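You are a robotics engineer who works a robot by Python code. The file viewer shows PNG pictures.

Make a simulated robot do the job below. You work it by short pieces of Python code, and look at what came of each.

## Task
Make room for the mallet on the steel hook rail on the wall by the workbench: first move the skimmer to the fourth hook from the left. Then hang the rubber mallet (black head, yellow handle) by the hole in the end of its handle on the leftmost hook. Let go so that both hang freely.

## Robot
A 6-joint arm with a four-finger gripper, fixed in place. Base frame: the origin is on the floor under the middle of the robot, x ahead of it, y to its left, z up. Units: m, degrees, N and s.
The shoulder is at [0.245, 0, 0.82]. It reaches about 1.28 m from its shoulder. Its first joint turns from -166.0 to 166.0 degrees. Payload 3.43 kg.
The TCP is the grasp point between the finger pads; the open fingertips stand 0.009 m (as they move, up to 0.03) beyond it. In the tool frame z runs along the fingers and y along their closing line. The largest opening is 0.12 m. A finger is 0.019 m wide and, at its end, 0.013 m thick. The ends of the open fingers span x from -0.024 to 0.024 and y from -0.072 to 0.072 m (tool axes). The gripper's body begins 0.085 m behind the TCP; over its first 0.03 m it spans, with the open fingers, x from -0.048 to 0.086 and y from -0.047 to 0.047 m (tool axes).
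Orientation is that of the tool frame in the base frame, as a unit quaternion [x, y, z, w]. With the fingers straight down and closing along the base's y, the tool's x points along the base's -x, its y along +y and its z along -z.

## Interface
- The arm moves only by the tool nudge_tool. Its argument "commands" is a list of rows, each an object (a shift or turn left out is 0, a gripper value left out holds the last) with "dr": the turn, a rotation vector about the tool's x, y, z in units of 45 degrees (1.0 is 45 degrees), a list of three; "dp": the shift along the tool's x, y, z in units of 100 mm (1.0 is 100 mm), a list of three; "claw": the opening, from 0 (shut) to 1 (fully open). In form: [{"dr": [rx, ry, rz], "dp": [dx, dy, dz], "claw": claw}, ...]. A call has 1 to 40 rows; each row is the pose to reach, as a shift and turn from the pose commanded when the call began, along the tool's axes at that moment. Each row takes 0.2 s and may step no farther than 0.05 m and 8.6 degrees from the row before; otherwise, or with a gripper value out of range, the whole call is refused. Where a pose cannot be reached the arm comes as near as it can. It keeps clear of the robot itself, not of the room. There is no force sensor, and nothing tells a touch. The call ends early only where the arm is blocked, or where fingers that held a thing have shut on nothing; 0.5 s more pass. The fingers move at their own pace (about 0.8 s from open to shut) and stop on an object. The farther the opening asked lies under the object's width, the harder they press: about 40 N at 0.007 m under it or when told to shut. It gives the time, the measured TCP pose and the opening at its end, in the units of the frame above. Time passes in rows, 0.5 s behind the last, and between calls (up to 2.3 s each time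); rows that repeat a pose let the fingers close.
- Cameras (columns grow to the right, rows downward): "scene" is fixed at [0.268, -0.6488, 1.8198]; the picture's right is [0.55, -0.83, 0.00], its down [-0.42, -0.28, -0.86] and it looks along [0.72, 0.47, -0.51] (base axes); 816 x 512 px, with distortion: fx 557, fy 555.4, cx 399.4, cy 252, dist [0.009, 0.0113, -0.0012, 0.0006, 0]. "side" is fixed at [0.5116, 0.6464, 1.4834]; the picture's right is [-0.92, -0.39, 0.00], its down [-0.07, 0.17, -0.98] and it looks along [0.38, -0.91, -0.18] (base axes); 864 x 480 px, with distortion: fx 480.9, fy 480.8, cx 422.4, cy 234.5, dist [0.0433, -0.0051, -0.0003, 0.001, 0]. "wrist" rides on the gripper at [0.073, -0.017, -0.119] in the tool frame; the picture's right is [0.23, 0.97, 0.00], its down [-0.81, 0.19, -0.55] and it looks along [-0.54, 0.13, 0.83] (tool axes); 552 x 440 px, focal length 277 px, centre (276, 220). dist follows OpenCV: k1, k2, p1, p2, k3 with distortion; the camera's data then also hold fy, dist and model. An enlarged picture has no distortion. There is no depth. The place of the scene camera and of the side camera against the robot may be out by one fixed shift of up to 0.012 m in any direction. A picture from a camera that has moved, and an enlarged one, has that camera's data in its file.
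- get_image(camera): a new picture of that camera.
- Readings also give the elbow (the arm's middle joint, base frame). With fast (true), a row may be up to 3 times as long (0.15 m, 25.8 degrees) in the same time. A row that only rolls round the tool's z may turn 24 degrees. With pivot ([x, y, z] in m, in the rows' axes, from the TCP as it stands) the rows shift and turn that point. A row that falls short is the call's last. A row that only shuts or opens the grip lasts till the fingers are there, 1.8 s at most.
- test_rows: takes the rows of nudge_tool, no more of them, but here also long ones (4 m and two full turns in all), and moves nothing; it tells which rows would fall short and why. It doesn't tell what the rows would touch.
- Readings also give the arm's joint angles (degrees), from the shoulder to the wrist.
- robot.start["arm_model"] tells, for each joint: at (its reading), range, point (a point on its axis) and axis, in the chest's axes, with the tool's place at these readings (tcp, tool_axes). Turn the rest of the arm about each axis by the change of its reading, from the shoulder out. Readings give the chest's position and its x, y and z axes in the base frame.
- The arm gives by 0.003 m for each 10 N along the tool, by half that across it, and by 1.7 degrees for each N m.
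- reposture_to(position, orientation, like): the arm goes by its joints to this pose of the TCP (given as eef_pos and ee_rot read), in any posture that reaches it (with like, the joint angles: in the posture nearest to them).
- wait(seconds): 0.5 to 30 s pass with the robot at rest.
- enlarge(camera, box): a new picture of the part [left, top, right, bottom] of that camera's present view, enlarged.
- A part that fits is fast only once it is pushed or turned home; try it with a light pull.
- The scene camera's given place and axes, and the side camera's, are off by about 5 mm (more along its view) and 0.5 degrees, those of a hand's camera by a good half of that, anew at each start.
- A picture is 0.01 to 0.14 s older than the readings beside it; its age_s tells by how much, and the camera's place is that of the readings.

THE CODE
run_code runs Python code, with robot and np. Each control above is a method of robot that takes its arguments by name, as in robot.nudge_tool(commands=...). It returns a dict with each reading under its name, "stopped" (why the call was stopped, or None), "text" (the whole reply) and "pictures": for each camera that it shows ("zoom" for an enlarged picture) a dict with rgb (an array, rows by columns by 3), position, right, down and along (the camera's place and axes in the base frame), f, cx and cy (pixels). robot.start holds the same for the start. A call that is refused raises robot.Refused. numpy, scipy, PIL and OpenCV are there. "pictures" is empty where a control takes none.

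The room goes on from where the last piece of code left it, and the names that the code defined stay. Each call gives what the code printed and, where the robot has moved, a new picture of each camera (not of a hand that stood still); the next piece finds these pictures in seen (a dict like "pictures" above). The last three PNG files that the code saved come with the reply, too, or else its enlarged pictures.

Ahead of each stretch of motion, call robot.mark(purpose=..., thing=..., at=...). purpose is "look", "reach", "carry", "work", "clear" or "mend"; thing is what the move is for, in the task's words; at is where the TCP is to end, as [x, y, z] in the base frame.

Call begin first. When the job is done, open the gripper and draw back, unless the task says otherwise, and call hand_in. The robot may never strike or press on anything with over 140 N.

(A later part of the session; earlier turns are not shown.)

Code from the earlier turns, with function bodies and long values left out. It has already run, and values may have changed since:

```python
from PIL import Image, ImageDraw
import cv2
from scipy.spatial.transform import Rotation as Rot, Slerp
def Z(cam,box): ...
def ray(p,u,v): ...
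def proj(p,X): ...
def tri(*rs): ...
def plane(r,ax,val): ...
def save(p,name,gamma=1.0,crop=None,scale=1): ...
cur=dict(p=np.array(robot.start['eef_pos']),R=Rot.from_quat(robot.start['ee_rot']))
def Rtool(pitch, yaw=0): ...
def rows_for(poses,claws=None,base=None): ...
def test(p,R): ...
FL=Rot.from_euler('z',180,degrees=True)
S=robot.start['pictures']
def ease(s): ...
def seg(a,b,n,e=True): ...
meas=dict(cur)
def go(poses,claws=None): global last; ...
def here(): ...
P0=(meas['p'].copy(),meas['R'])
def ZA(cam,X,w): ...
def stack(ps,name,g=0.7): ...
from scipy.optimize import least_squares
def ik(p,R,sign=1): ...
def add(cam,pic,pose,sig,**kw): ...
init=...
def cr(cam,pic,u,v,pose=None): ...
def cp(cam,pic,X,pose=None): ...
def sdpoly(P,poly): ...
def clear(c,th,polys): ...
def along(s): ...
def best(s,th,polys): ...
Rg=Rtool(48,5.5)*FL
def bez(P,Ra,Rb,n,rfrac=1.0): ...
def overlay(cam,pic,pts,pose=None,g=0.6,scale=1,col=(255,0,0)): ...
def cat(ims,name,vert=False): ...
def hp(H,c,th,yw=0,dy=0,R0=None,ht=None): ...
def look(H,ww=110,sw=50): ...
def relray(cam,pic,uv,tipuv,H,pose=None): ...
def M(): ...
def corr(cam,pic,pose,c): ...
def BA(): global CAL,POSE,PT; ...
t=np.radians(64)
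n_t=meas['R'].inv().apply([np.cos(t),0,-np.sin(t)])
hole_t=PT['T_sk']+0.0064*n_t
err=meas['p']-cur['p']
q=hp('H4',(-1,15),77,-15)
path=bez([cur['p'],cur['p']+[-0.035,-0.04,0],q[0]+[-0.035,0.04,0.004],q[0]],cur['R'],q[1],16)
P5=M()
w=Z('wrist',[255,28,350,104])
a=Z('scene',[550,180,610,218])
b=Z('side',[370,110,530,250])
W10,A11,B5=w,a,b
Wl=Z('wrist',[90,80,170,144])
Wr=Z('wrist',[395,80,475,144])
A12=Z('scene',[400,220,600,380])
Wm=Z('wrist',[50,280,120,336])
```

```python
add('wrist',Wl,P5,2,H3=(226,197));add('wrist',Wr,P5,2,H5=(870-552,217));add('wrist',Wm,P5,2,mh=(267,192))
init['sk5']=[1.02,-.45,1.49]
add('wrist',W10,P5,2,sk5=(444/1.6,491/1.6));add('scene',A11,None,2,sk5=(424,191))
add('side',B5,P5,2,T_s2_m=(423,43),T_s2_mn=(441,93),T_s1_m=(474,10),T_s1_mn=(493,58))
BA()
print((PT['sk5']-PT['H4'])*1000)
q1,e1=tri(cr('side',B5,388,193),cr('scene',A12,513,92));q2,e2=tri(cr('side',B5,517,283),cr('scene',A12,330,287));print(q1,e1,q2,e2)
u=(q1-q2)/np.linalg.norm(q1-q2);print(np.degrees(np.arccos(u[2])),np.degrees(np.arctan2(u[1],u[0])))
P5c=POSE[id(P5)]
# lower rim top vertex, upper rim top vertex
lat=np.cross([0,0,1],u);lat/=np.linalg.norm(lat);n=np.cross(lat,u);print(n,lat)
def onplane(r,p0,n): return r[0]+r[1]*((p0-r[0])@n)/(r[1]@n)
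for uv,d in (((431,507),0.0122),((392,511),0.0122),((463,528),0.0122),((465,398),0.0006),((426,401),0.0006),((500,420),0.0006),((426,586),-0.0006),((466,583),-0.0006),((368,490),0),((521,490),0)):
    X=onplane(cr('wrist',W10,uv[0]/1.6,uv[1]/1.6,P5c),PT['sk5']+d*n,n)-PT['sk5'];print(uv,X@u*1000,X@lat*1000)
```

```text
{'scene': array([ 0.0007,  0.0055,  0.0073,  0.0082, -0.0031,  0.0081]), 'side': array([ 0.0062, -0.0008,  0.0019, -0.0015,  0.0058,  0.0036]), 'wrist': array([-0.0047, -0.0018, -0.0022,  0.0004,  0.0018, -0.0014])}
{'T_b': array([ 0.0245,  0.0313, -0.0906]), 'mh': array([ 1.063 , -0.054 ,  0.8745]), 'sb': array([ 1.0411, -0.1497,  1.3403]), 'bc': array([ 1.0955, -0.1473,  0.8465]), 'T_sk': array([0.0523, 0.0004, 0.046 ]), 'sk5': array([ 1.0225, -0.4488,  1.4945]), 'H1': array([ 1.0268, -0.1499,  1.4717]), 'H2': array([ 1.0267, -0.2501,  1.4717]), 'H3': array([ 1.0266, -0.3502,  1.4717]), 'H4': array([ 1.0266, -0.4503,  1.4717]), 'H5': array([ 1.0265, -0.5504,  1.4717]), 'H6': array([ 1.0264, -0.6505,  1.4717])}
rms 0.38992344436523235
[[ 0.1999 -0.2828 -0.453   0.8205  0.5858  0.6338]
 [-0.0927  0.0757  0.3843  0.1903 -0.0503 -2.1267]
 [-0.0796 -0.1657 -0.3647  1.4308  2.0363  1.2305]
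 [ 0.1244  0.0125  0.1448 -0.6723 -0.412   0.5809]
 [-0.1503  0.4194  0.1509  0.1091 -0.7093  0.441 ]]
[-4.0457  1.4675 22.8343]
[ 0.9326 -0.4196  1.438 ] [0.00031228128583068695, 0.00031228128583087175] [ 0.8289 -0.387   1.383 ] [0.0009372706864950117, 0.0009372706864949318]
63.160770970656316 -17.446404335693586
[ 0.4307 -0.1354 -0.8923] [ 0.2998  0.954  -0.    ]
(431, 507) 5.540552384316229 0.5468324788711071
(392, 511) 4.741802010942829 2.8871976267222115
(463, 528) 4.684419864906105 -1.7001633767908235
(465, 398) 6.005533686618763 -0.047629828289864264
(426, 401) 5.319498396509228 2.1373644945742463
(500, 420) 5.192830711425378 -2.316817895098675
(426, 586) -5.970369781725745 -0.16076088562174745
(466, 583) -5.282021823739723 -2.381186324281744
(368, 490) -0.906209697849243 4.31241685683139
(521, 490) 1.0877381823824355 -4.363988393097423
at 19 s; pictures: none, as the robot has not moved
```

```python
SK=[[(-5.8,6),(5.8,6),(4,12),(0,15.3),(-4,12)],[(-7,-6),(7,-6),(9,-40),(-9,-40)]]
def setgrip(hc,th,yw):
    global Rg,hole_t,err
    Rg=(Rot.from_euler('z',yw,degrees=True)*Rot.from_euler('y',th,degrees=True)).inv()*cur['R']
    hole_t=meas['R'].inv().apply(hc-meas['p'])
    err=hc-cur['p']-cur['R'].apply(hole_t)
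    print('hole_t',hole_t,'err',err)
hc=PT['sk5']+0.0064*n;print((hc-PT['H4'])*1000)
setgrip(hc,63.2,-17.4)
for s in (-6,-4,-2,0,2,4,6,8,10,12,14): print(s,best(s,63,SK),best(s,65,SK))
pl=[((-2,12),0.6),((-2.6,7),0.7),((-2.4,4),0.7),((-1.9,2),0.6)]
path=[hp('H4',c,63.2,yw,dy) for (c,dy),yw in zip(pl,(-16.5,-15.5,-14.8,-14.4))]
for q in path: print(ik(*q))
go(path)
def look4():
    w=Z('wrist',[255,28,350,104]);a=Z('scene',[550,185,610,223]);b=Z('side',[370,110,530,250])
    overlay('wrist',w,[PT['H4']],M(),g=0.5,scale=1.6).save('w.png');overlay('scene',a,[PT['H4']],g=0.5).save('a.png');save(b,'b.png',0.7)
    return w,a,b
w,a,b=look4()
```

```text
[-1.2891  0.6012 17.1238]
hole_t [0.0496 0.0005 0.0482] err [ 0.0011 -0.0013  0.0013]
-6 (array([-3.5,  6. ]), np.float64(3.668239895158658)) (array([-3.2,  6. ]), np.float64(3.6807893343804423))
-4 (array([-3.,  4.]), np.float64(3.142942426393084)) (array([-2.7,  4. ]), np.float64(3.180911944009045))
-2 (array([-2.5,  2. ]), np.float64(2.6682686528478072)) (array([-2.3,  2. ]), np.float64(2.760728613297104))
0 (array([-2.,  0.]), np.float64(2.1682882059915327)) (array([-1.8,  0. ]), np.float64(2.2812048035001293))
2 (array([-1.5, -2. ]), np.float64(1.711661903820123)) (array([-1.4, -2. ]), np.float64(1.8859325746672915))
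4 (array([-0.9, -4. ]), np.float64(1.3821321292722817)) (array([-0.8, -4. ]), np.float64(1.5844807234078826))
6 (array([ 0., -6.]), np.float64(1.2243842684752582)) (array([ 0., -6.]), np.float64(1.4642904295558035))
8 (array([ 0.7, -8. ]), np.float64(1.4146095714766767)) (array([ 0.7, -8. ]), np.float64(1.677158857357833))
10 (array([  1.2, -10. ]), np.float64(1.9143904726356795)) (array([  1.1, -10. ]), np.float64(2.0919357283520714))
12 (array([  1.5869, -11.675 ]), np.float64(2.305237672310594)) (array([  1.4893, -11.6971]), np.float64(2.477016118297499))
14 (array([  2.9509, -12.8807]), np.float64(1.6760623199987053)) (array([  3.1315, -12.7947]), np.float64(1.4844684041440783))
[ 38.   24.9  47.1  40.6  39.4 138.1  93.2]
[ 38.4  24.3  48.4  41.9  40.3 136.5  92.9]
[ 38.7  24.2  49.   42.7  41.  135.4  92.8]
[ 38.8  24.1  49.4  43.1  41.3 134.8  92.7]
stopped None pos [ 0.9589 -0.4343  1.4535] err mm [-0.0469 -0.6326  1.1144] rot err [-0.0961  0.1456 -0.1498] w 0.0245 [40.0, 26.2, 0.0, 44.6, 44.7, 41.7, 133.1]
at 20 s; pictures: scene, wrist, side, w.png, a.png, b.png
```

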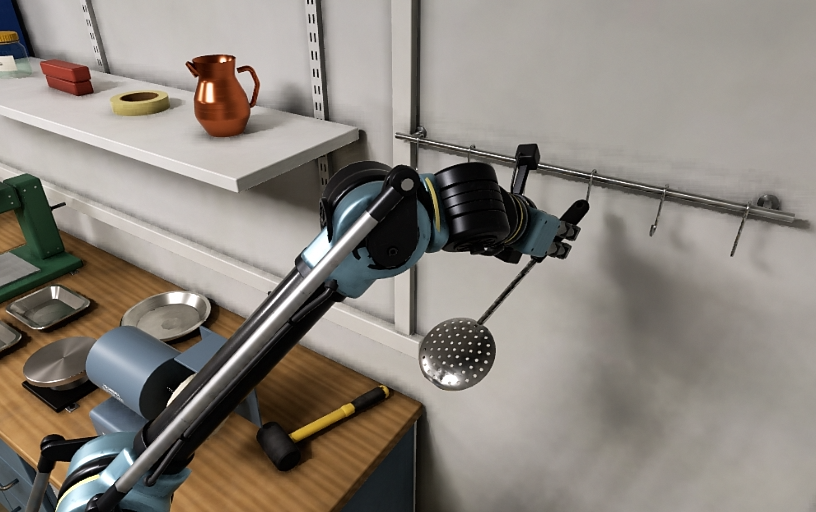

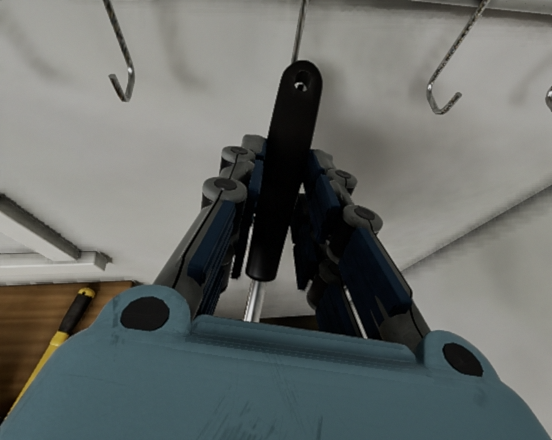

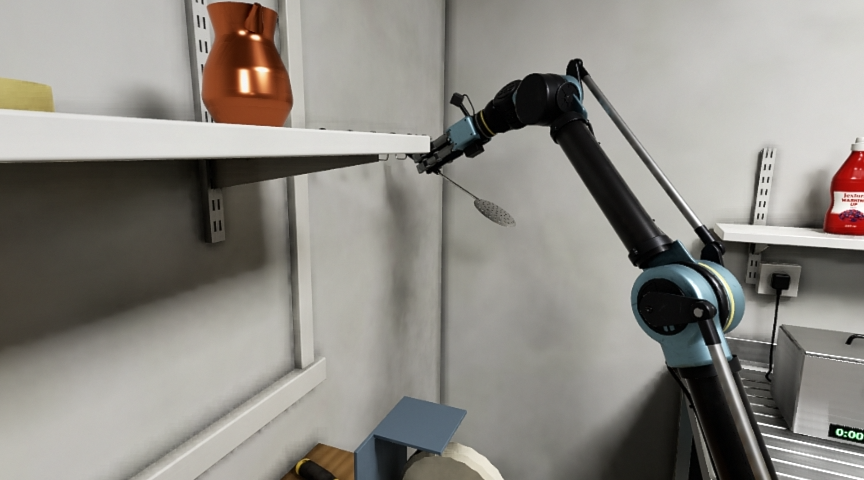

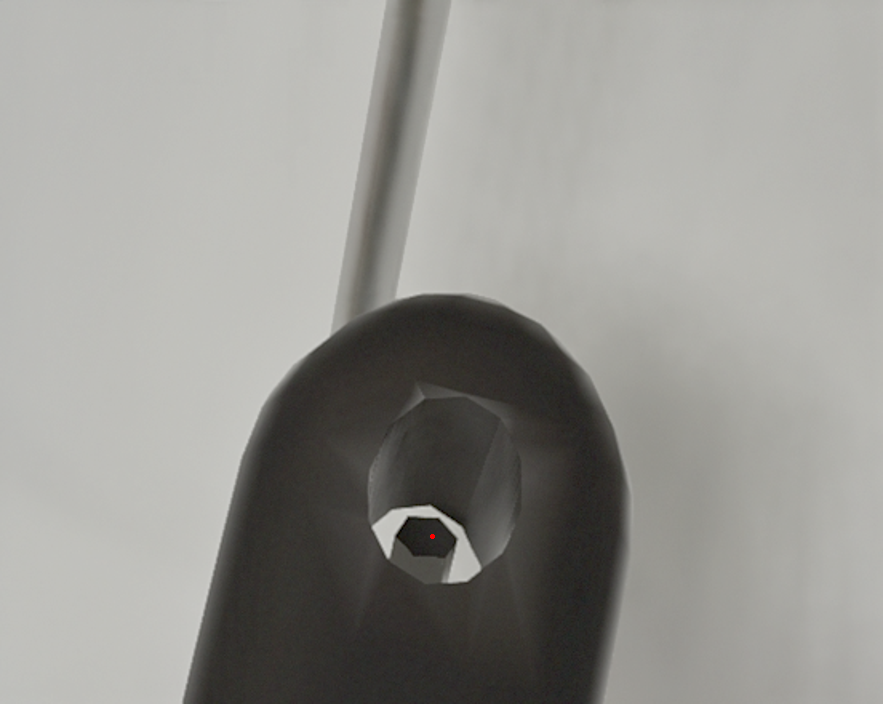

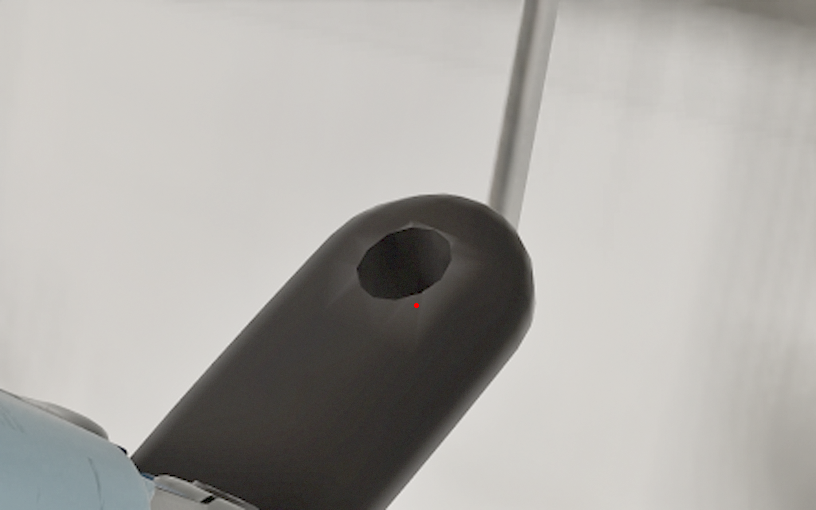

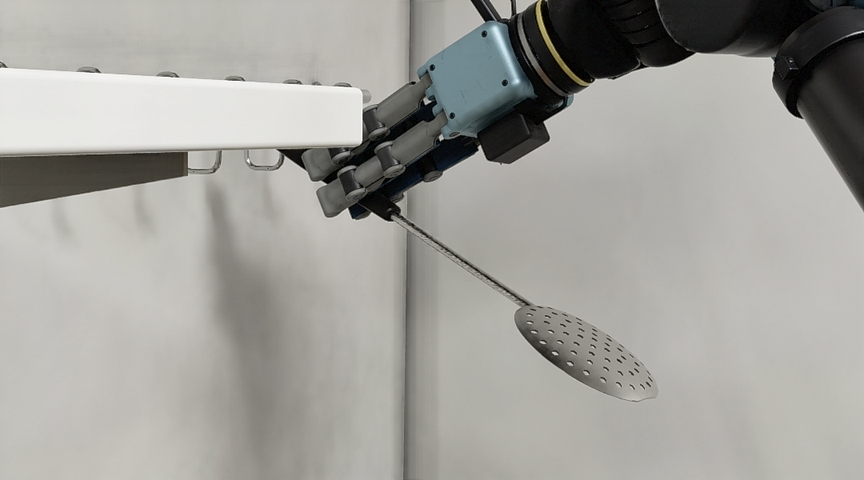

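```python
def nvec(th,yw): return (Rot.from_euler('z',yw,degrees=True)*Rot.from_euler('y',th,degrees=True)).apply([1,0,0])
X,e=tri(relray('wrist',w,(444/1.6,489.5/1.6),(426/1.6,537/1.6),'H4',M()),cr('scene',a,404.5,263))
hc=X+0.0064*nvec(63,-14.4);print((hc-PT['H4'])*1000,e)
setgrip(hc,63,-14.4)
pl=[((-1.6,-1),0.4,63,-13),((-0.8,-4),0.2,63,-11.5),((0.2,-6.5),0,63,-10),((0.9,-9),0,63,-8.5),((1.6,-11.6),0,62,-7)]
path=[hp('H4',c,th,yw,dy) for c,dy,th,yw in pl]
for q in path: print(ik(*q))
go(path)
w,a,b=look4()
```

```text
[-2.0701  0.1123  1.1218] [3.71280750873439e-05, 3.71280750876927e-05]
hole_t [0.0498 0.0014 0.0495] err [-0.     -0.0008  0.001 ]
[ 39.3  24.5  49.5  44.6  42.6 132.8  92.7]
[ 39.8  24.9  49.7  46.1  44.1 130.7  92.8]
[ 40.3  25.5  49.8  47.5  45.5 128.8  92.9]
[ 40.8  26.1  49.8  48.8  47.  127.   93. ]
[ 41.3  25.6  51.4  51.1  48.  124.3  92.6]
stopped None pos [ 0.9629 -0.4423  1.4417] err mm [1.4189 0.101  3.2103] rot err [-0.0846 -0.78    0.0897] w 0.0245 [42.6, 27.0, 0.0, 47.5, 53.7, 48.4, 121.9]
at 21 s; pictures: scene, wrist, side, w.png, a.png, b.png
```

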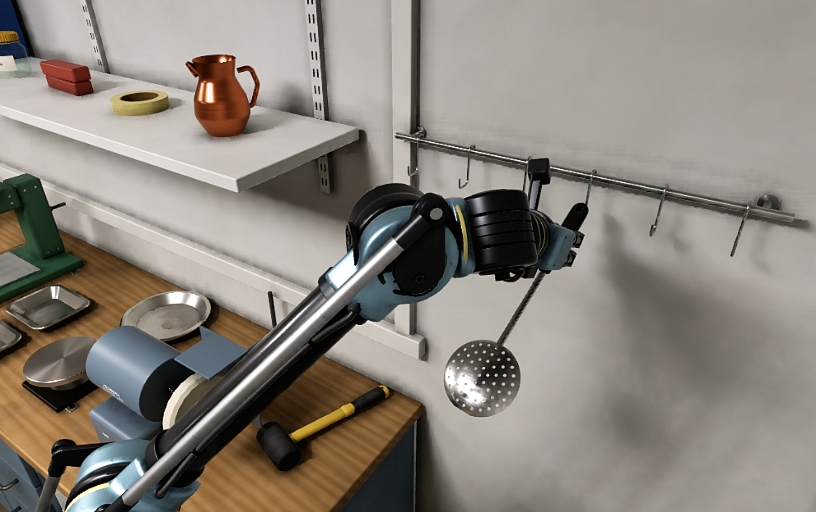

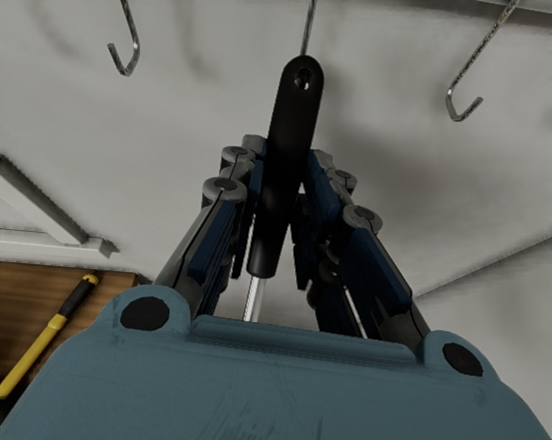

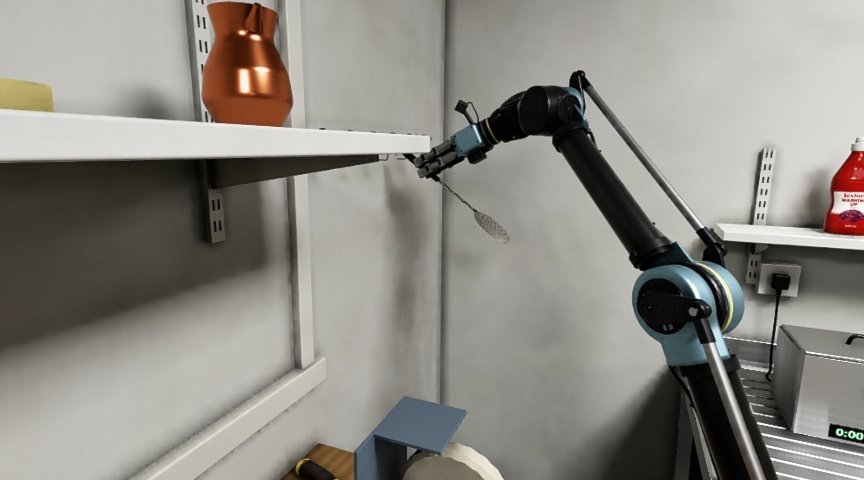

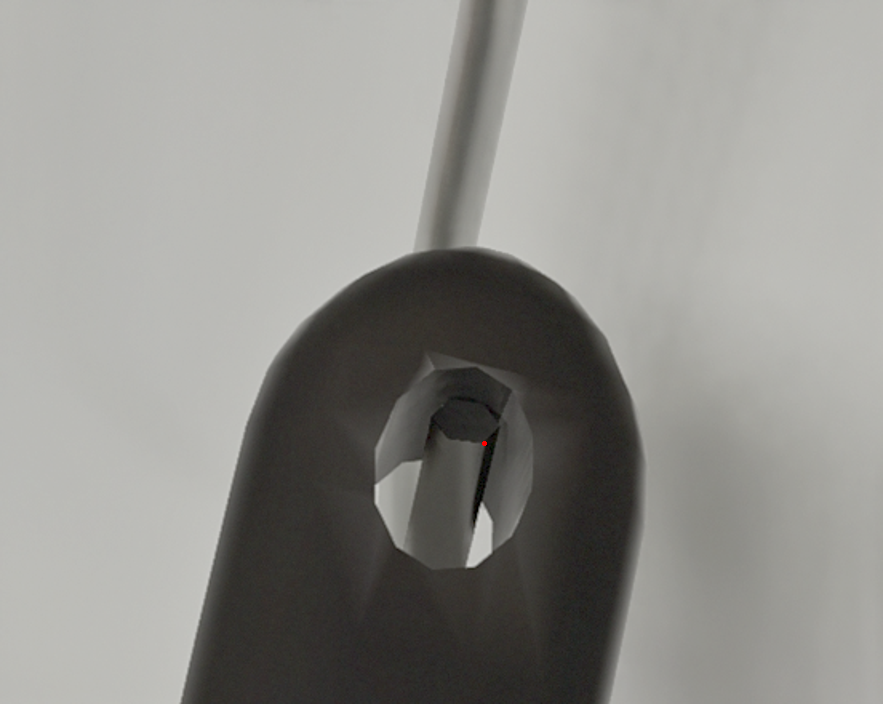

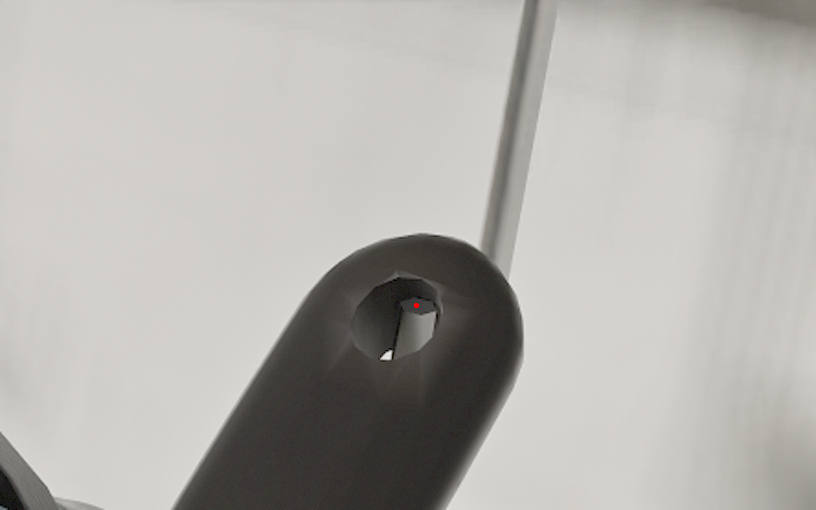

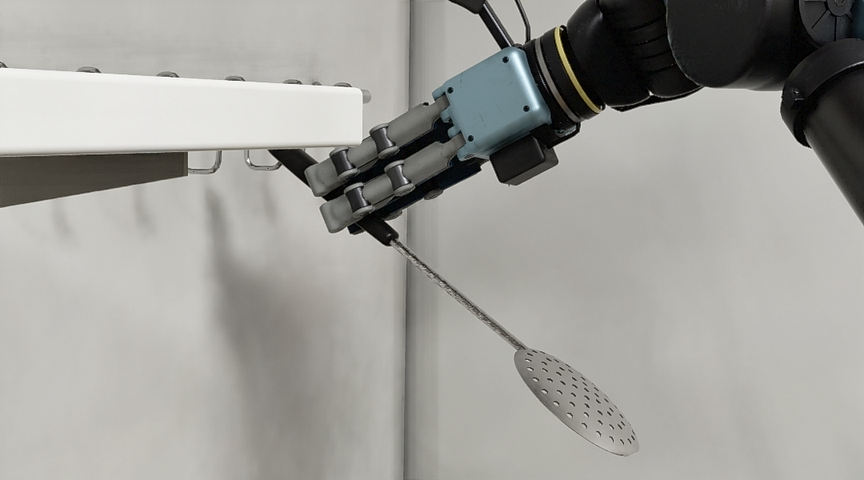

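```python
def state(wrim,wtip,arim,buv,auv,apic):
    X,e=tri(relray('wrist',w,np.array(wrim)/1.6,np.array(wtip)/1.6,'H4',M()),cr('scene',a,*arim))
    q2,e2=tri(cr('side',b,*buv),cr('scene',apic,*auv))
    th,yw=60,-10
    for i in range(3):
        hc=X+0.0064*nvec(th,yw);u=hc-q2;L=np.linalg.norm(u);u/=L;th,yw=np.degrees(np.arccos(u[2])),np.degrees(np.arctan2(u[1],u[0]))
    c=(hc-PT['H4'])*1000
    print(c,th,yw,L,e,e2,clear(c[[0,2]],th,SK));return hc,th,yw
uu=PT['sk5']+0.0064*n-q2;print('ref',np.degrees(np.arccos(uu[2]/np.linalg.norm(uu))),np.linalg.norm(uu))
hc,th,yw=state((453,468),(465,420),(396,319),(523,349),(500,343),seen['scene'])
```

```text
ref 62.84288990105291 0.23165882392737142
[-1.2566  0.2162 -5.1559] 55.776831458362125 -7.884623419878489 0.23145209210906 [1.430960567595738e-05, 1.4309605675781947e-05] [0.0007762012208853439, 0.0007762012208854959] [np.float64(0.06125924625060675), np.float64(1.0823001351263377)]
at 21 s; pictures: none, as the robot has not moved
```

```python
setgrip(hc,th+0.7,yw);err=np.array([0.0004,-0.0006,0.0012])
pl=[((-0.2,-4.5),0,58.5,-8.5),((0.5,-5.5),0,60,-9),((1.1,-7.5),0,60,-9),((1.6,-9.5),0,60,-8.5),((2,-11),0,59.5,-8)]
path=[hp('H4',c,th_,yw_,dy) for c,dy,th_,yw_ in pl]
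for q,z in zip(path,pl): print(ik(*q),(q[0]-cur['p'])*1000,clear(np.array(z[0]),z[2],SK))
robot.mark(purpose='mend',thing='skimmer',at=path[-1][0].tolist())
go(path)
w,a,b=look4()
```

```text
hole_t [0.051  0.0021 0.0444] err [0.0011 0.0002 0.0041]
[ 40.8  28.7  47.1  48.2  48.3 127.   93.8] [1.048  1.4111 5.7765] [np.float64(1.4782284259074112), np.float64(0.25104441426494484)]
[ 40.5  30.9  44.3  46.1  48.5 129.   94.3] [1.2874 2.0497 6.46  ] [np.float64(1.6830127018922187), np.float64(0.1739460934815904)]
[ 40.5  30.3  45.1  46.1  48.5 129.1  94.2] [1.8874 2.0497 4.46  ] [np.float64(1.4361788662274866), np.float64(0.593067594815293)]
[ 40.6  30.3  45.5  46.5  48.9 128.5  94.2] [2.3082 1.4917 2.46  ] [np.float64(1.8962199991100745), np.float64(1.1600548929230743)]
[ 40.8  29.5  46.8  47.4  49.2 127.5  93.9] [2.8092 0.9085 0.3973] [np.float64(2.226267963192477), np.float64(1.5393340759678753)]
stopped None pos [ 0.9648 -0.4423  1.4439] err mm [ 0.5097 -0.8075  5.013 ] rot err [-0.0562 -0.4801 -0.2344] w 0.0245 [42.0, 36.3, 0.0, 36.5, 49.4, 49.3, 125.6]
at 23 s; pictures: scene, wrist, side, w.png, a.png, b.png
```

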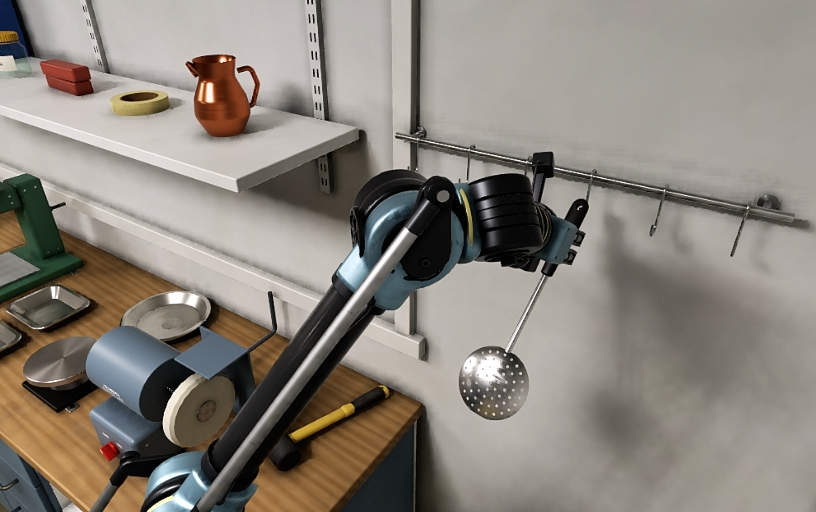

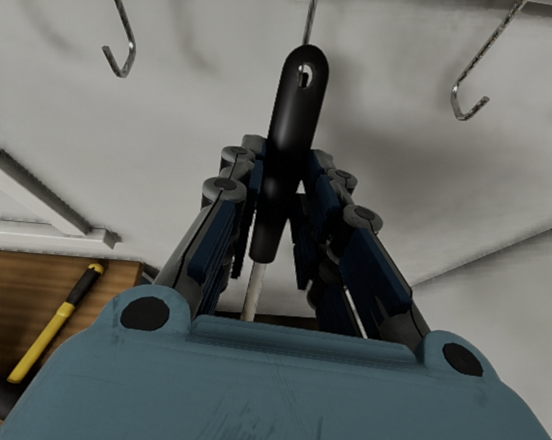

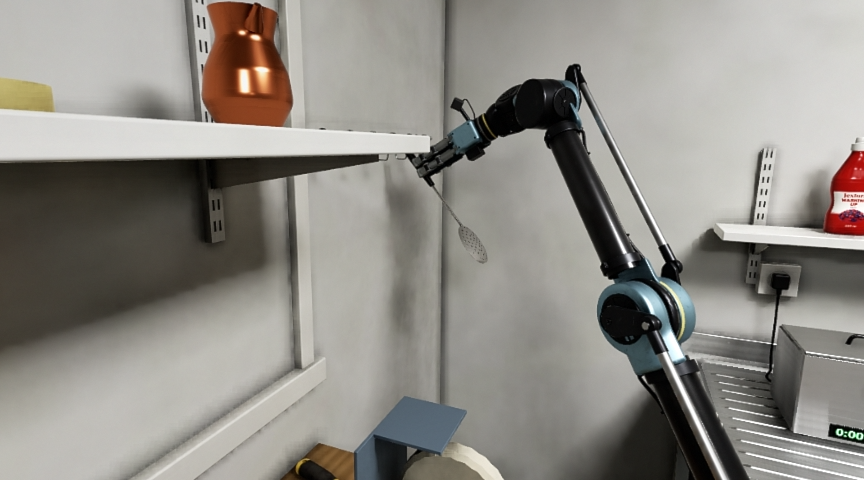

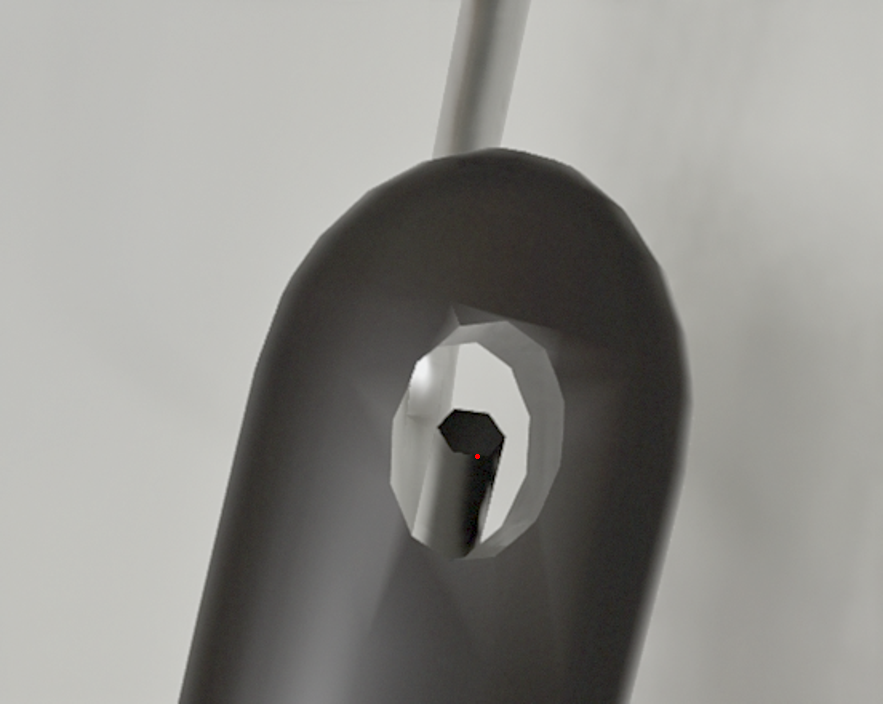

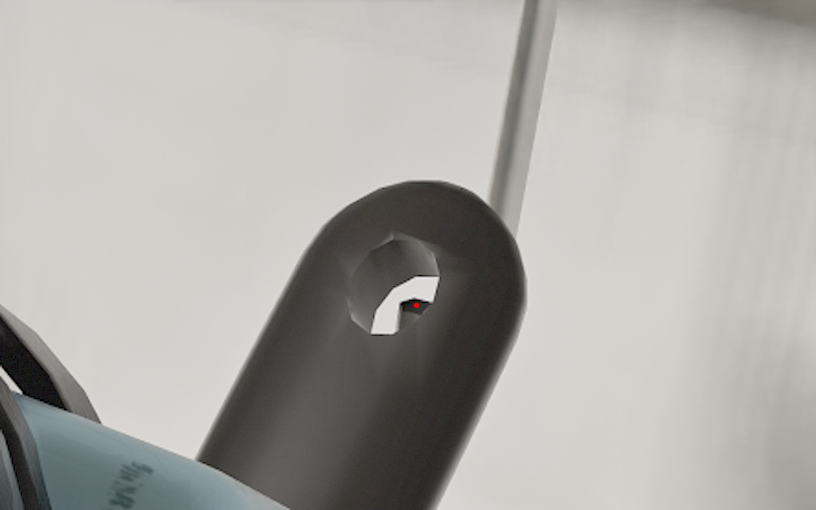

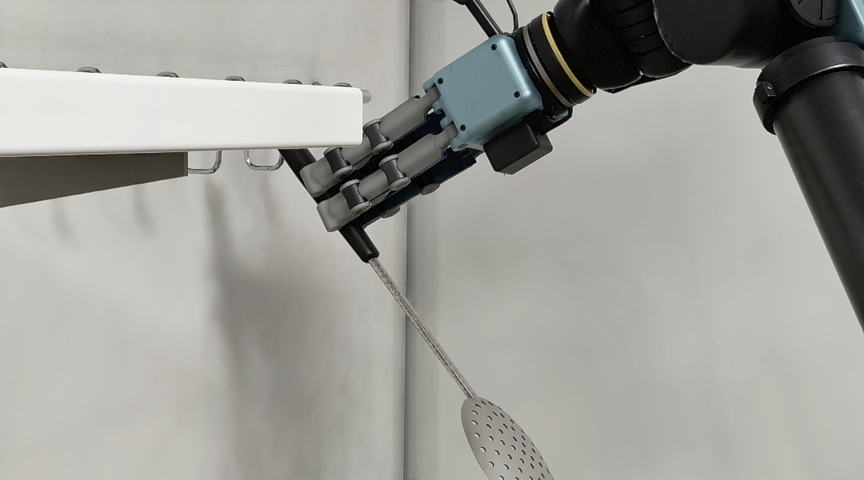

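```python
A13=Z('scene',[420,250,600,430]);B6=Z('side',[400,160,520,275])
hc,th,yw=state((477,441),(471,432),(394,285),(471,397),(507,351),seen['scene'])
u=(Rot.from_euler('z',yw,degrees=True)*Rot.from_euler('y',th,degrees=True)).apply([0,0,1])
ht=meas['R'].inv().apply(hc-meas['p']);ut=meas['R'].inv().apply(u);print(ht,ut)
for x in (0.024,0.005,-0.005,-0.024): print(ht+ut*(x-ht[0])/ut[0],(x-ht[0])/ut[0])
stack([A13,B6],'g.png',0.8)
def ortho(cam,pic,z,pose=None,x0=0.4,x1=1.12,y0=-0.2,y1=0.4,res=0.0008):
    ys=np.arange(y1,y0,-res);xs=np.arange(x1,x0,-res);Y,Xx=np.meshgrid(ys,xs)
    uv=cp(cam,pic,np.c_[Xx.ravel(),Y.ravel(),np.full(Y.size,z)],pose).reshape(*Y.shape,2).astype(np.float32)
    im=cv2.remap((255*(pic['rgb']/255.)**0.7).astype(np.uint8),uv[...,0],uv[...,1],cv2.INTER_LINEAR)
    im=Image.fromarray(im);d=ImageDraw.Draw(im)
    for x in np.arange(0.4,1.15,0.1): d.line([0,(x1-x)/res,im.width,(x1-x)/res],fill=(255,0,0));d.text((2,(x1-x)/res),'%.1f'%x)
    for y in np.arange(-0.2,0.41,0.1): d.line([(y1-y)/res,0,(y1-y)/res,im.height],fill=(255,0,0));d.text(((y1-y)/res,2),'%.1f'%y)
    return im
ortho('scene',S['scene'],0.8465).save('o.png')
```

```text
[-3.5651 -0.1378  1.2404] 41.86460622953949 -10.311779019003238 0.23261749345026198 [0.0001091596147890261, 0.00010915961478915328] [0.0011454166698295595, 0.0011454166698296857] [np.float64(2.5445323421092683), np.float64(0.35841413149714363)]
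[0.055  0.0014 0.0357] [0.9814 0.0033 0.1918]
[0.024  0.0013 0.0296] -0.03154068707926543
[0.005  0.0012 0.0259] -0.05090021724284792
[-0.005   0.0012  0.024 ] -0.061089443644733434
[-0.024   0.0011  0.0202] -0.08044897380831592
at 23 s; pictures: g.png, o.png
```

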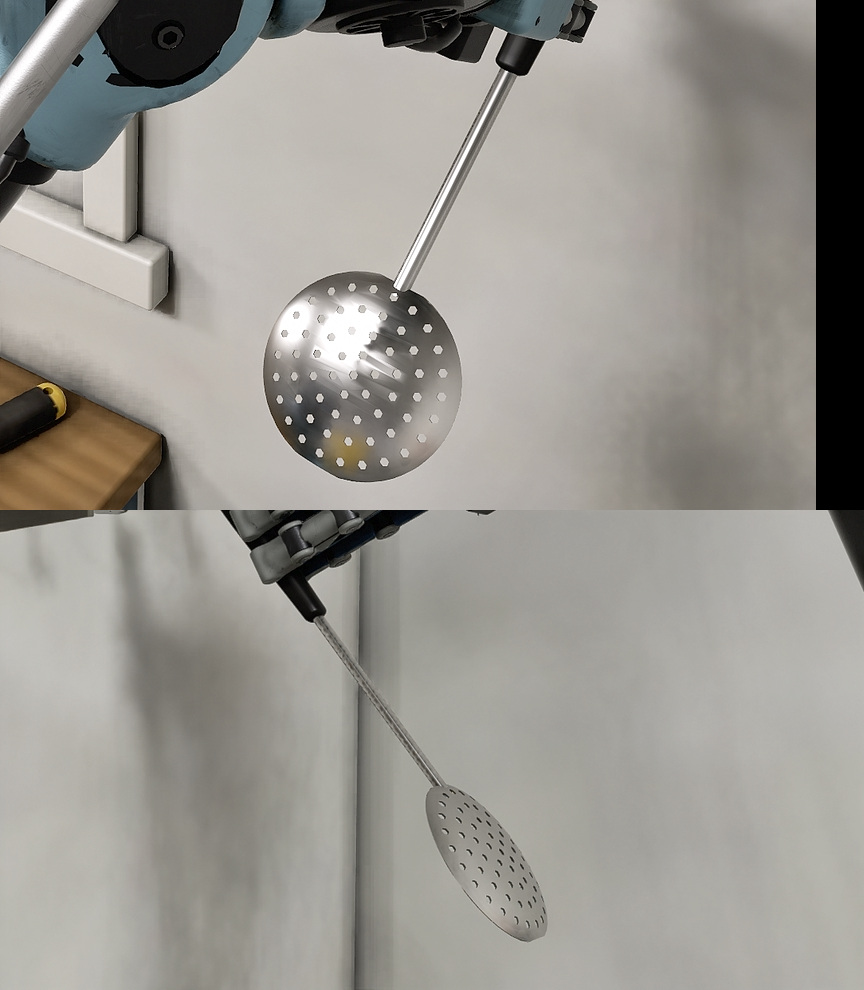

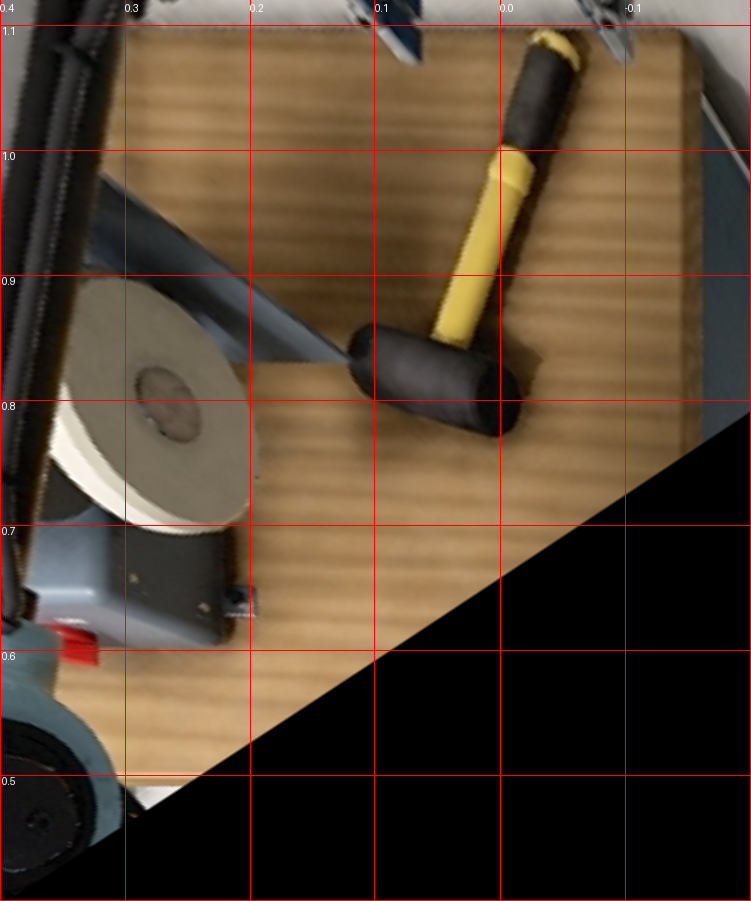

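```python
Rs=Rot.from_euler('z',yw,degrees=True)*Rot.from_euler('y',th,degrees=True)
for nm,p_,q_ in (('hend',(511,72),(317,108)),('junc',(402,288),(441,276)),('far',(322,471),(540,428))):
    X,e=tri(cr('scene',A13,*p_),cr('side',B6,*q_));print(nm,Rs.inv().apply(X-hc)*1000,e)
# fit the rim circle
rimA=[(264,375),(272,330),(300,290),(350,272),(440,315),(461,365),(452,425),(420,465),(370,481),(322,471),(285,435)]
rimB=[(426,295),(432,330),(455,372),(490,411),(528,431)]
def rs(x):
    Rc=Rs*Rot.from_rotvec([0,x[3],x[4]]);c=hc+Rs.apply(x[:3]);t=np.linspace(0,2*np.pi,1500)
    C=c+Rc.apply(np.c_[0*t,np.cos(t),np.sin(t)]*x[5]);o=[]
    for cam,pic,pts in (('scene',A13,rimA),('side',B6,rimB)):
        uv=cp(cam,pic,C)
        for q in pts:
            i=np.argmin(np.linalg.norm(uv[:-1]-q,axis=1));d=uv[i+1]-uv[i];d/=np.linalg.norm(d);e=q-uv[i];o.append(d[0]*e[1]-d[1]*e[0])
    return np.r_[o,x[1]/0.002]
s=least_squares(rs,[0.005,0,-0.285,0,0,0.055],diff_step=None,x_scale=[.01,.01,.01,.1,.1,.01]);print(s.x,np.degrees(s.x[3:5]),s.fun)
setgrip(hc,th,yw);err=np.array([0.0002,-0.0006,0.0015])
def sk_pose(pt_local,X,th_,yw_):
    Rk=Rot.from_euler('z',yw_,degrees=True)*Rot.from_euler('y',th_,degrees=True)
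    h=np.array(X)-Rk.apply(pt_local);R=Rk*Rg
    return (h-R.apply(hole_t)-err,R)
print(Rg.as_matrix())
for th_ in (40,55,70,90):
    q=sk_pose([0.01,0,-0.34],[0.62,-0.085,0.847],th_,0);print(th_,q[0],ik(*q))
for x in (0.82,0.85):
    R=Rtool(-45,0)*FL;p=np.array([x,-0.085,0.848])-R.apply([-0.024,0,0.029]);print(ik(p,R))
```

```text
hend [   1.1204   -0.746  -109.8216] [0.0003850145720044306, 0.00038501457200412965]
junc [  -0.3482   -1.7868 -233.462 ] [0.0006252278965289533, 0.0006252278965288101]
far [   6.5051   -5.2322 -335.0429] [0.0003587704154192788, 0.00035877041541916566]
[ 0.0034 -0.0011 -0.2831 -0.0722  0.1007  0.0525] [-4.1342  5.772 ] [-0.4111 -0.4903 -1.4823  1.3679  0.8258 -0.7548 -0.318  -0.6575  0.4918
 -0.6365  1.3219  0.9704 -0.9848 -0.6717  0.198   0.9811 -0.575 ]
hole_t [0.055  0.0014 0.0357] err [ 0.0002 -0.001   0.0055]
[[-0.1818  0.1501  0.9718]
 [-0.0225 -0.9887  0.1485]
 [ 0.9831  0.0051  0.1832]]
40 [ 0.7727 -0.0871  1.082 ] [ 21.2 -23.8  99.9  42.9  41.4 135.   45. ]
55 [ 0.8287 -0.0871  1.0344] [ 16.6 -12.4 103.6  26.5  50.6 151.4  50.5]
70 [ 0.8705 -0.0871  0.9739] [ 13.8  -1.2 108.   17.3  63.  161.   55.2]
90 [ 0.8992 -0.0871  0.8804] [ 11.4  13.2 115.   10.6  81.4 168.3  60. ]
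[ 12.   -6.8 125.2  11.8  46.2 163.3  38.9]
[ 11.2  -3.2 125.6  11.   46.1 164.4  41.3]
at 23 s; pictures: none, as the robot has not moved
```

```python
pl=[((-6.5,2.0),39),((-11,6),37),((-18,11),35),((-32,14),33)]
path=[hp('H4',c,t_,-10.3,-(c[0]+3.5)*0.18) for c,t_ in pl]
Rg_old=Rg;Rg=Rot.from_euler('z',-7,degrees=True)*Rg_old
RIM=[0.0072,-0.002,-0.3355]
q=sk_pose(RIM,[0.635,-0.087,0.8465+0.05],46,0)
p0=path[-1][0]
path+=bez([p0,p0+[-0.13,0.03,0.0],q[0]+[0,-0.03,0.14],q[0]],path[-1][1],q[1],24)
for p,R in path[::3]: print(p,ik(p,R))
t=robot.test_rows(commands=rows_for(path))['text'];print(t)
if t.startswith('every'):
    robot.mark(purpose='mend',thing='skimmer',at=sk_pose(RIM,[0.625,-0.087,0.8465],90,0)[0].tolist())
    go(path)
```

```text
[ 0.9629 -0.4415  1.4407] [ 41.1  26.2  50.5  50.7  47.8 124.7  92.9]
[ 0.9409 -0.4376  1.4469] [ 42.6  19.   57.   58.6  46.1 117.8  89.8]
[ 0.9135 -0.4264  1.4436] [ 43.6  15.2  58.3  57.9  47.5 117.5  88.4]
[ 0.879  -0.3943  1.4265] [ 43.5   8.5  61.7  56.1  48.4 118.1  85. ]
[ 0.8481 -0.3364  1.3884] [ 41.1  -0.2  66.8  52.7  47.7 120.7  79.3]
[ 0.8268 -0.2608  1.3305] [ 35.5  -8.9  72.8  47.   44.8 126.4  72. ]
[ 0.8155 -0.1852  1.2619] [ 27.6 -15.5  79.1  38.7  41.1 135.6  64.5]
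[ 0.8112 -0.1273  1.1952] [ 20.1 -19.   85.6  29.7  38.6 145.7  58.2]
[ 0.8103 -0.0951  1.1419] [ 15.5 -20.   91.4  23.5  38.1 152.5  53.7]
[ 0.8102 -0.084   1.1092] [ 13.9 -19.9  95.1  21.1  38.4 154.9  51.2]
every row is in reach
stopped stopped in row 7: the held thing left the tool; the commanded pose is now the measured one pos [ 0.9164 -0.4285  1.4473] err mm [ 106.2117 -344.4875  338.1356] rot err [  2.9232 -12.8372  -4.6872] w 0.0 [44.8, 16.0, 0.0, 55.3, 59.9, 47.9, 115.8]
time: 24.7
eef_pos: [0.9164, -0.4285, 1.4473]
ee_rot: [0.831, -0.04, 0.555, -0.016]
width: 0.0
joint angles: [44.8, 16.0, 0.0, 55.3, 59.9, 47.9, 115.8]
elbow: [0.3436, -0.0952, 1.2999]
joints allow a turn about the tool's z of: [50.0, -290.0]
chest position: [0.2553, -0.0004, 0.8161]
chest axes: [[0.9999, 0.0, -0.0133], [0.0, 1.0, 0.0], [0.0133, 0.0, 0.9999]]
stopped in row 7: the held thing left the tool; the commanded pose is now the measured one
at 25 s; pictures: scene, wrist, side
```

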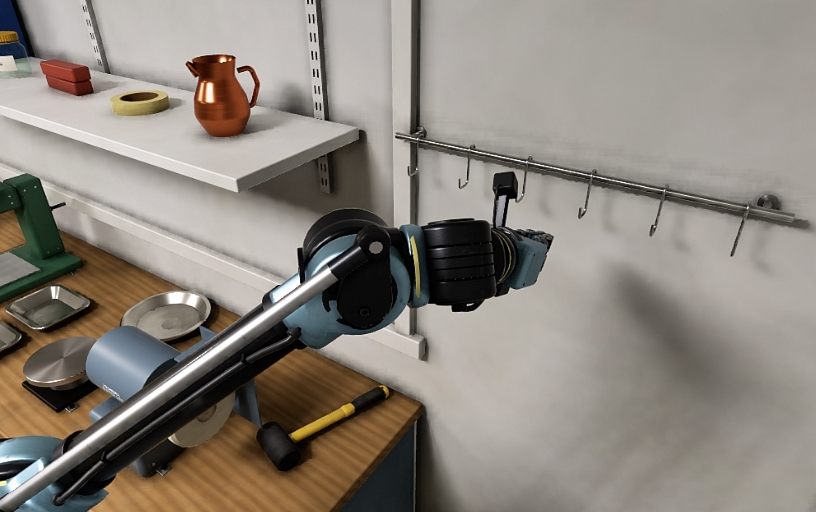

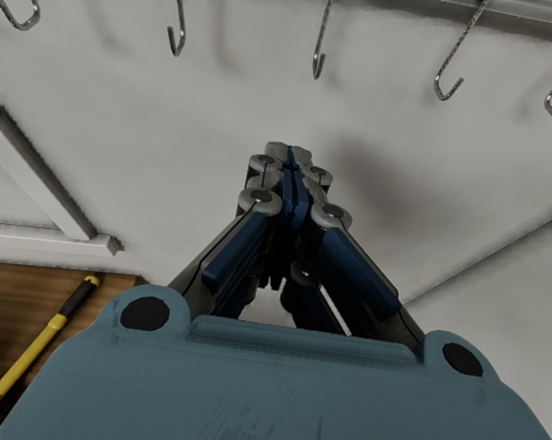

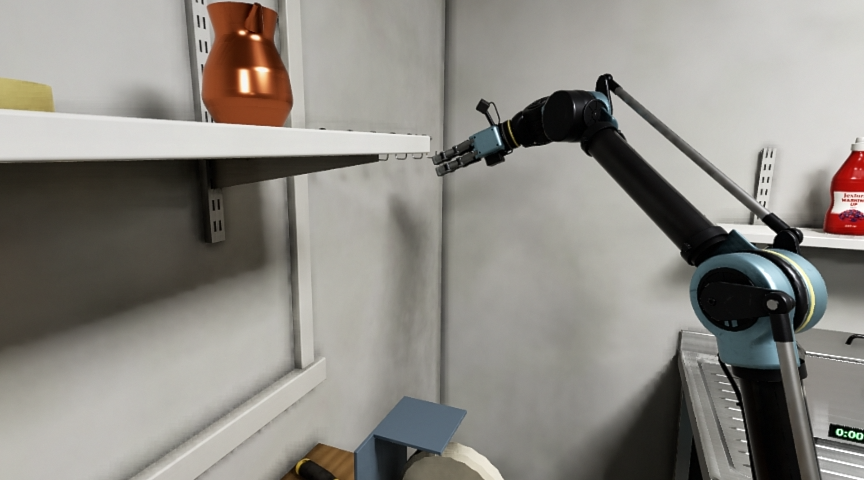

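```python
cur['p'],cur['R']=meas['p'].copy(),meas['R']
def go(poses,claws=None):
    global last
    r=robot.nudge_tool(commands=rows_for(poses,claws));last=r
    cur['p'],cur['R']=np.array(poses[-1][0],float),poses[-1][1]
    meas['p'],meas['R']=np.array(r['eef_pos']),Rot.from_quat(r['ee_rot'])
    print('stopped',r['stopped'],'pos',meas['p'],'err mm',(meas['p']-cur['p'])*1000,'rot err',(meas['R']*cur['R'].inv()).as_rotvec(degrees=True),'w',r['width'],r['joint angles'])
    if r['stopped'] or 'short' in r['text']: print(r['text'])
    if 'now the measured one' in r['text']: cur['p'],cur['R']=meas['p'].copy(),meas['R']
    return r
def ok(path):
    t=robot.test_rows(commands=rows_for(path))['text'];print(t);return t.startswith('every')
for uv in ((71,62),(268,108)): print(plane(cr('wrist',S['wrist'],*uv,P0),2,0))
for z in (0,0.3): print([plane(cr('wrist',S['wrist'],*uv,P0),2,z) for uv in ((140,32),(208,0),(80,0))])
q=(np.array([0.85,-0.45,1.02]),Rtool(-62,-15)*FL)
path=seg(here(),q,14)
if ok(path):
    robot.mark(purpose='look',thing='skimmer',at=q[0].tolist())
    go(path,np.linspace(0.1,0.8,14))
```

```text
[ 1.0977 -0.9017  0.    ]
[ 1.0876 -0.1479  0.    ]
[array([ 0.942 , -0.6469,  0.    ]), array([ 0.7963, -0.4197,  0.    ]), array([ 0.8958, -0.8415,  0.    ])]
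[array([ 0.918 , -0.5274,  0.3   ]), array([ 0.809 , -0.3574,  0.3   ]), array([ 0.8834, -0.6731,  0.3   ])]
every row is in reach
stopped None pos [ 0.85   -0.4482  1.0204] err mm [0.  1.8 0.4] rot err [ 0.1394 -0.1469  0.1191] w 0.0954 [41.3, 11.4, 0.0, 98.2, 14.0, 64.5, 150.5]
at 28 s; pictures: scene, wrist, side
```

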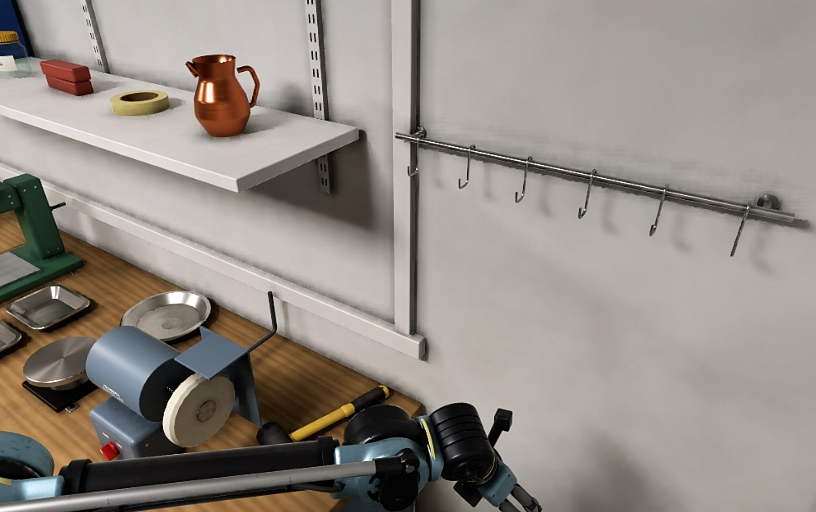

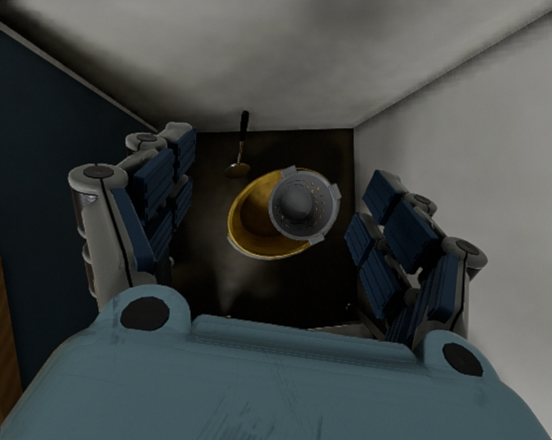

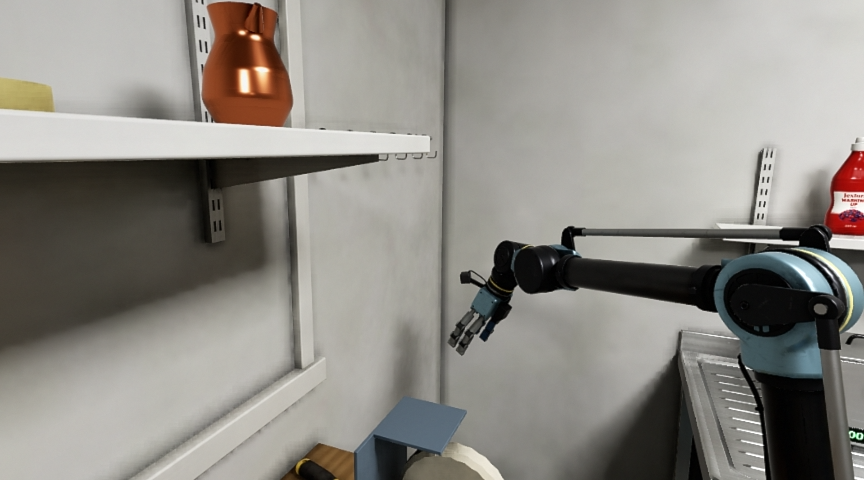

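```python
P6=M();S6=seen
F1=Z('wrist',[190,100,295,184]);F2=Z('wrist',[190,100,390,260+20])
save(F1,'f1.png',0.5,scale=2);save(F2,'f2.png',0.5,scale=2);save(S6['wrist'],'f3.png',0.5,scale=2)
print(plane(cr('wrist',S6['wrist'],246,111,P6),0,1.095),plane(cr('wrist',S6['wrist'],237,177,P6),2,0))
for uv in ((200,132),(353,128),(310,329),(360,324)): print(plane(cr('wrist',S6['wrist'],*uv,P6),2,0))
```

```text
[ 1.095  -0.4464  0.3035] [ 0.9181 -0.398   0.    ]
[ 1.1025 -0.2638  0.    ]
[ 1.0992 -0.8966  0.    ]
[ 0.2298 -0.6764  0.    ]
[ 0.2285 -0.9093  0.    ]
at 28 s; pictures: f1.png, f2.png, f3.png
```

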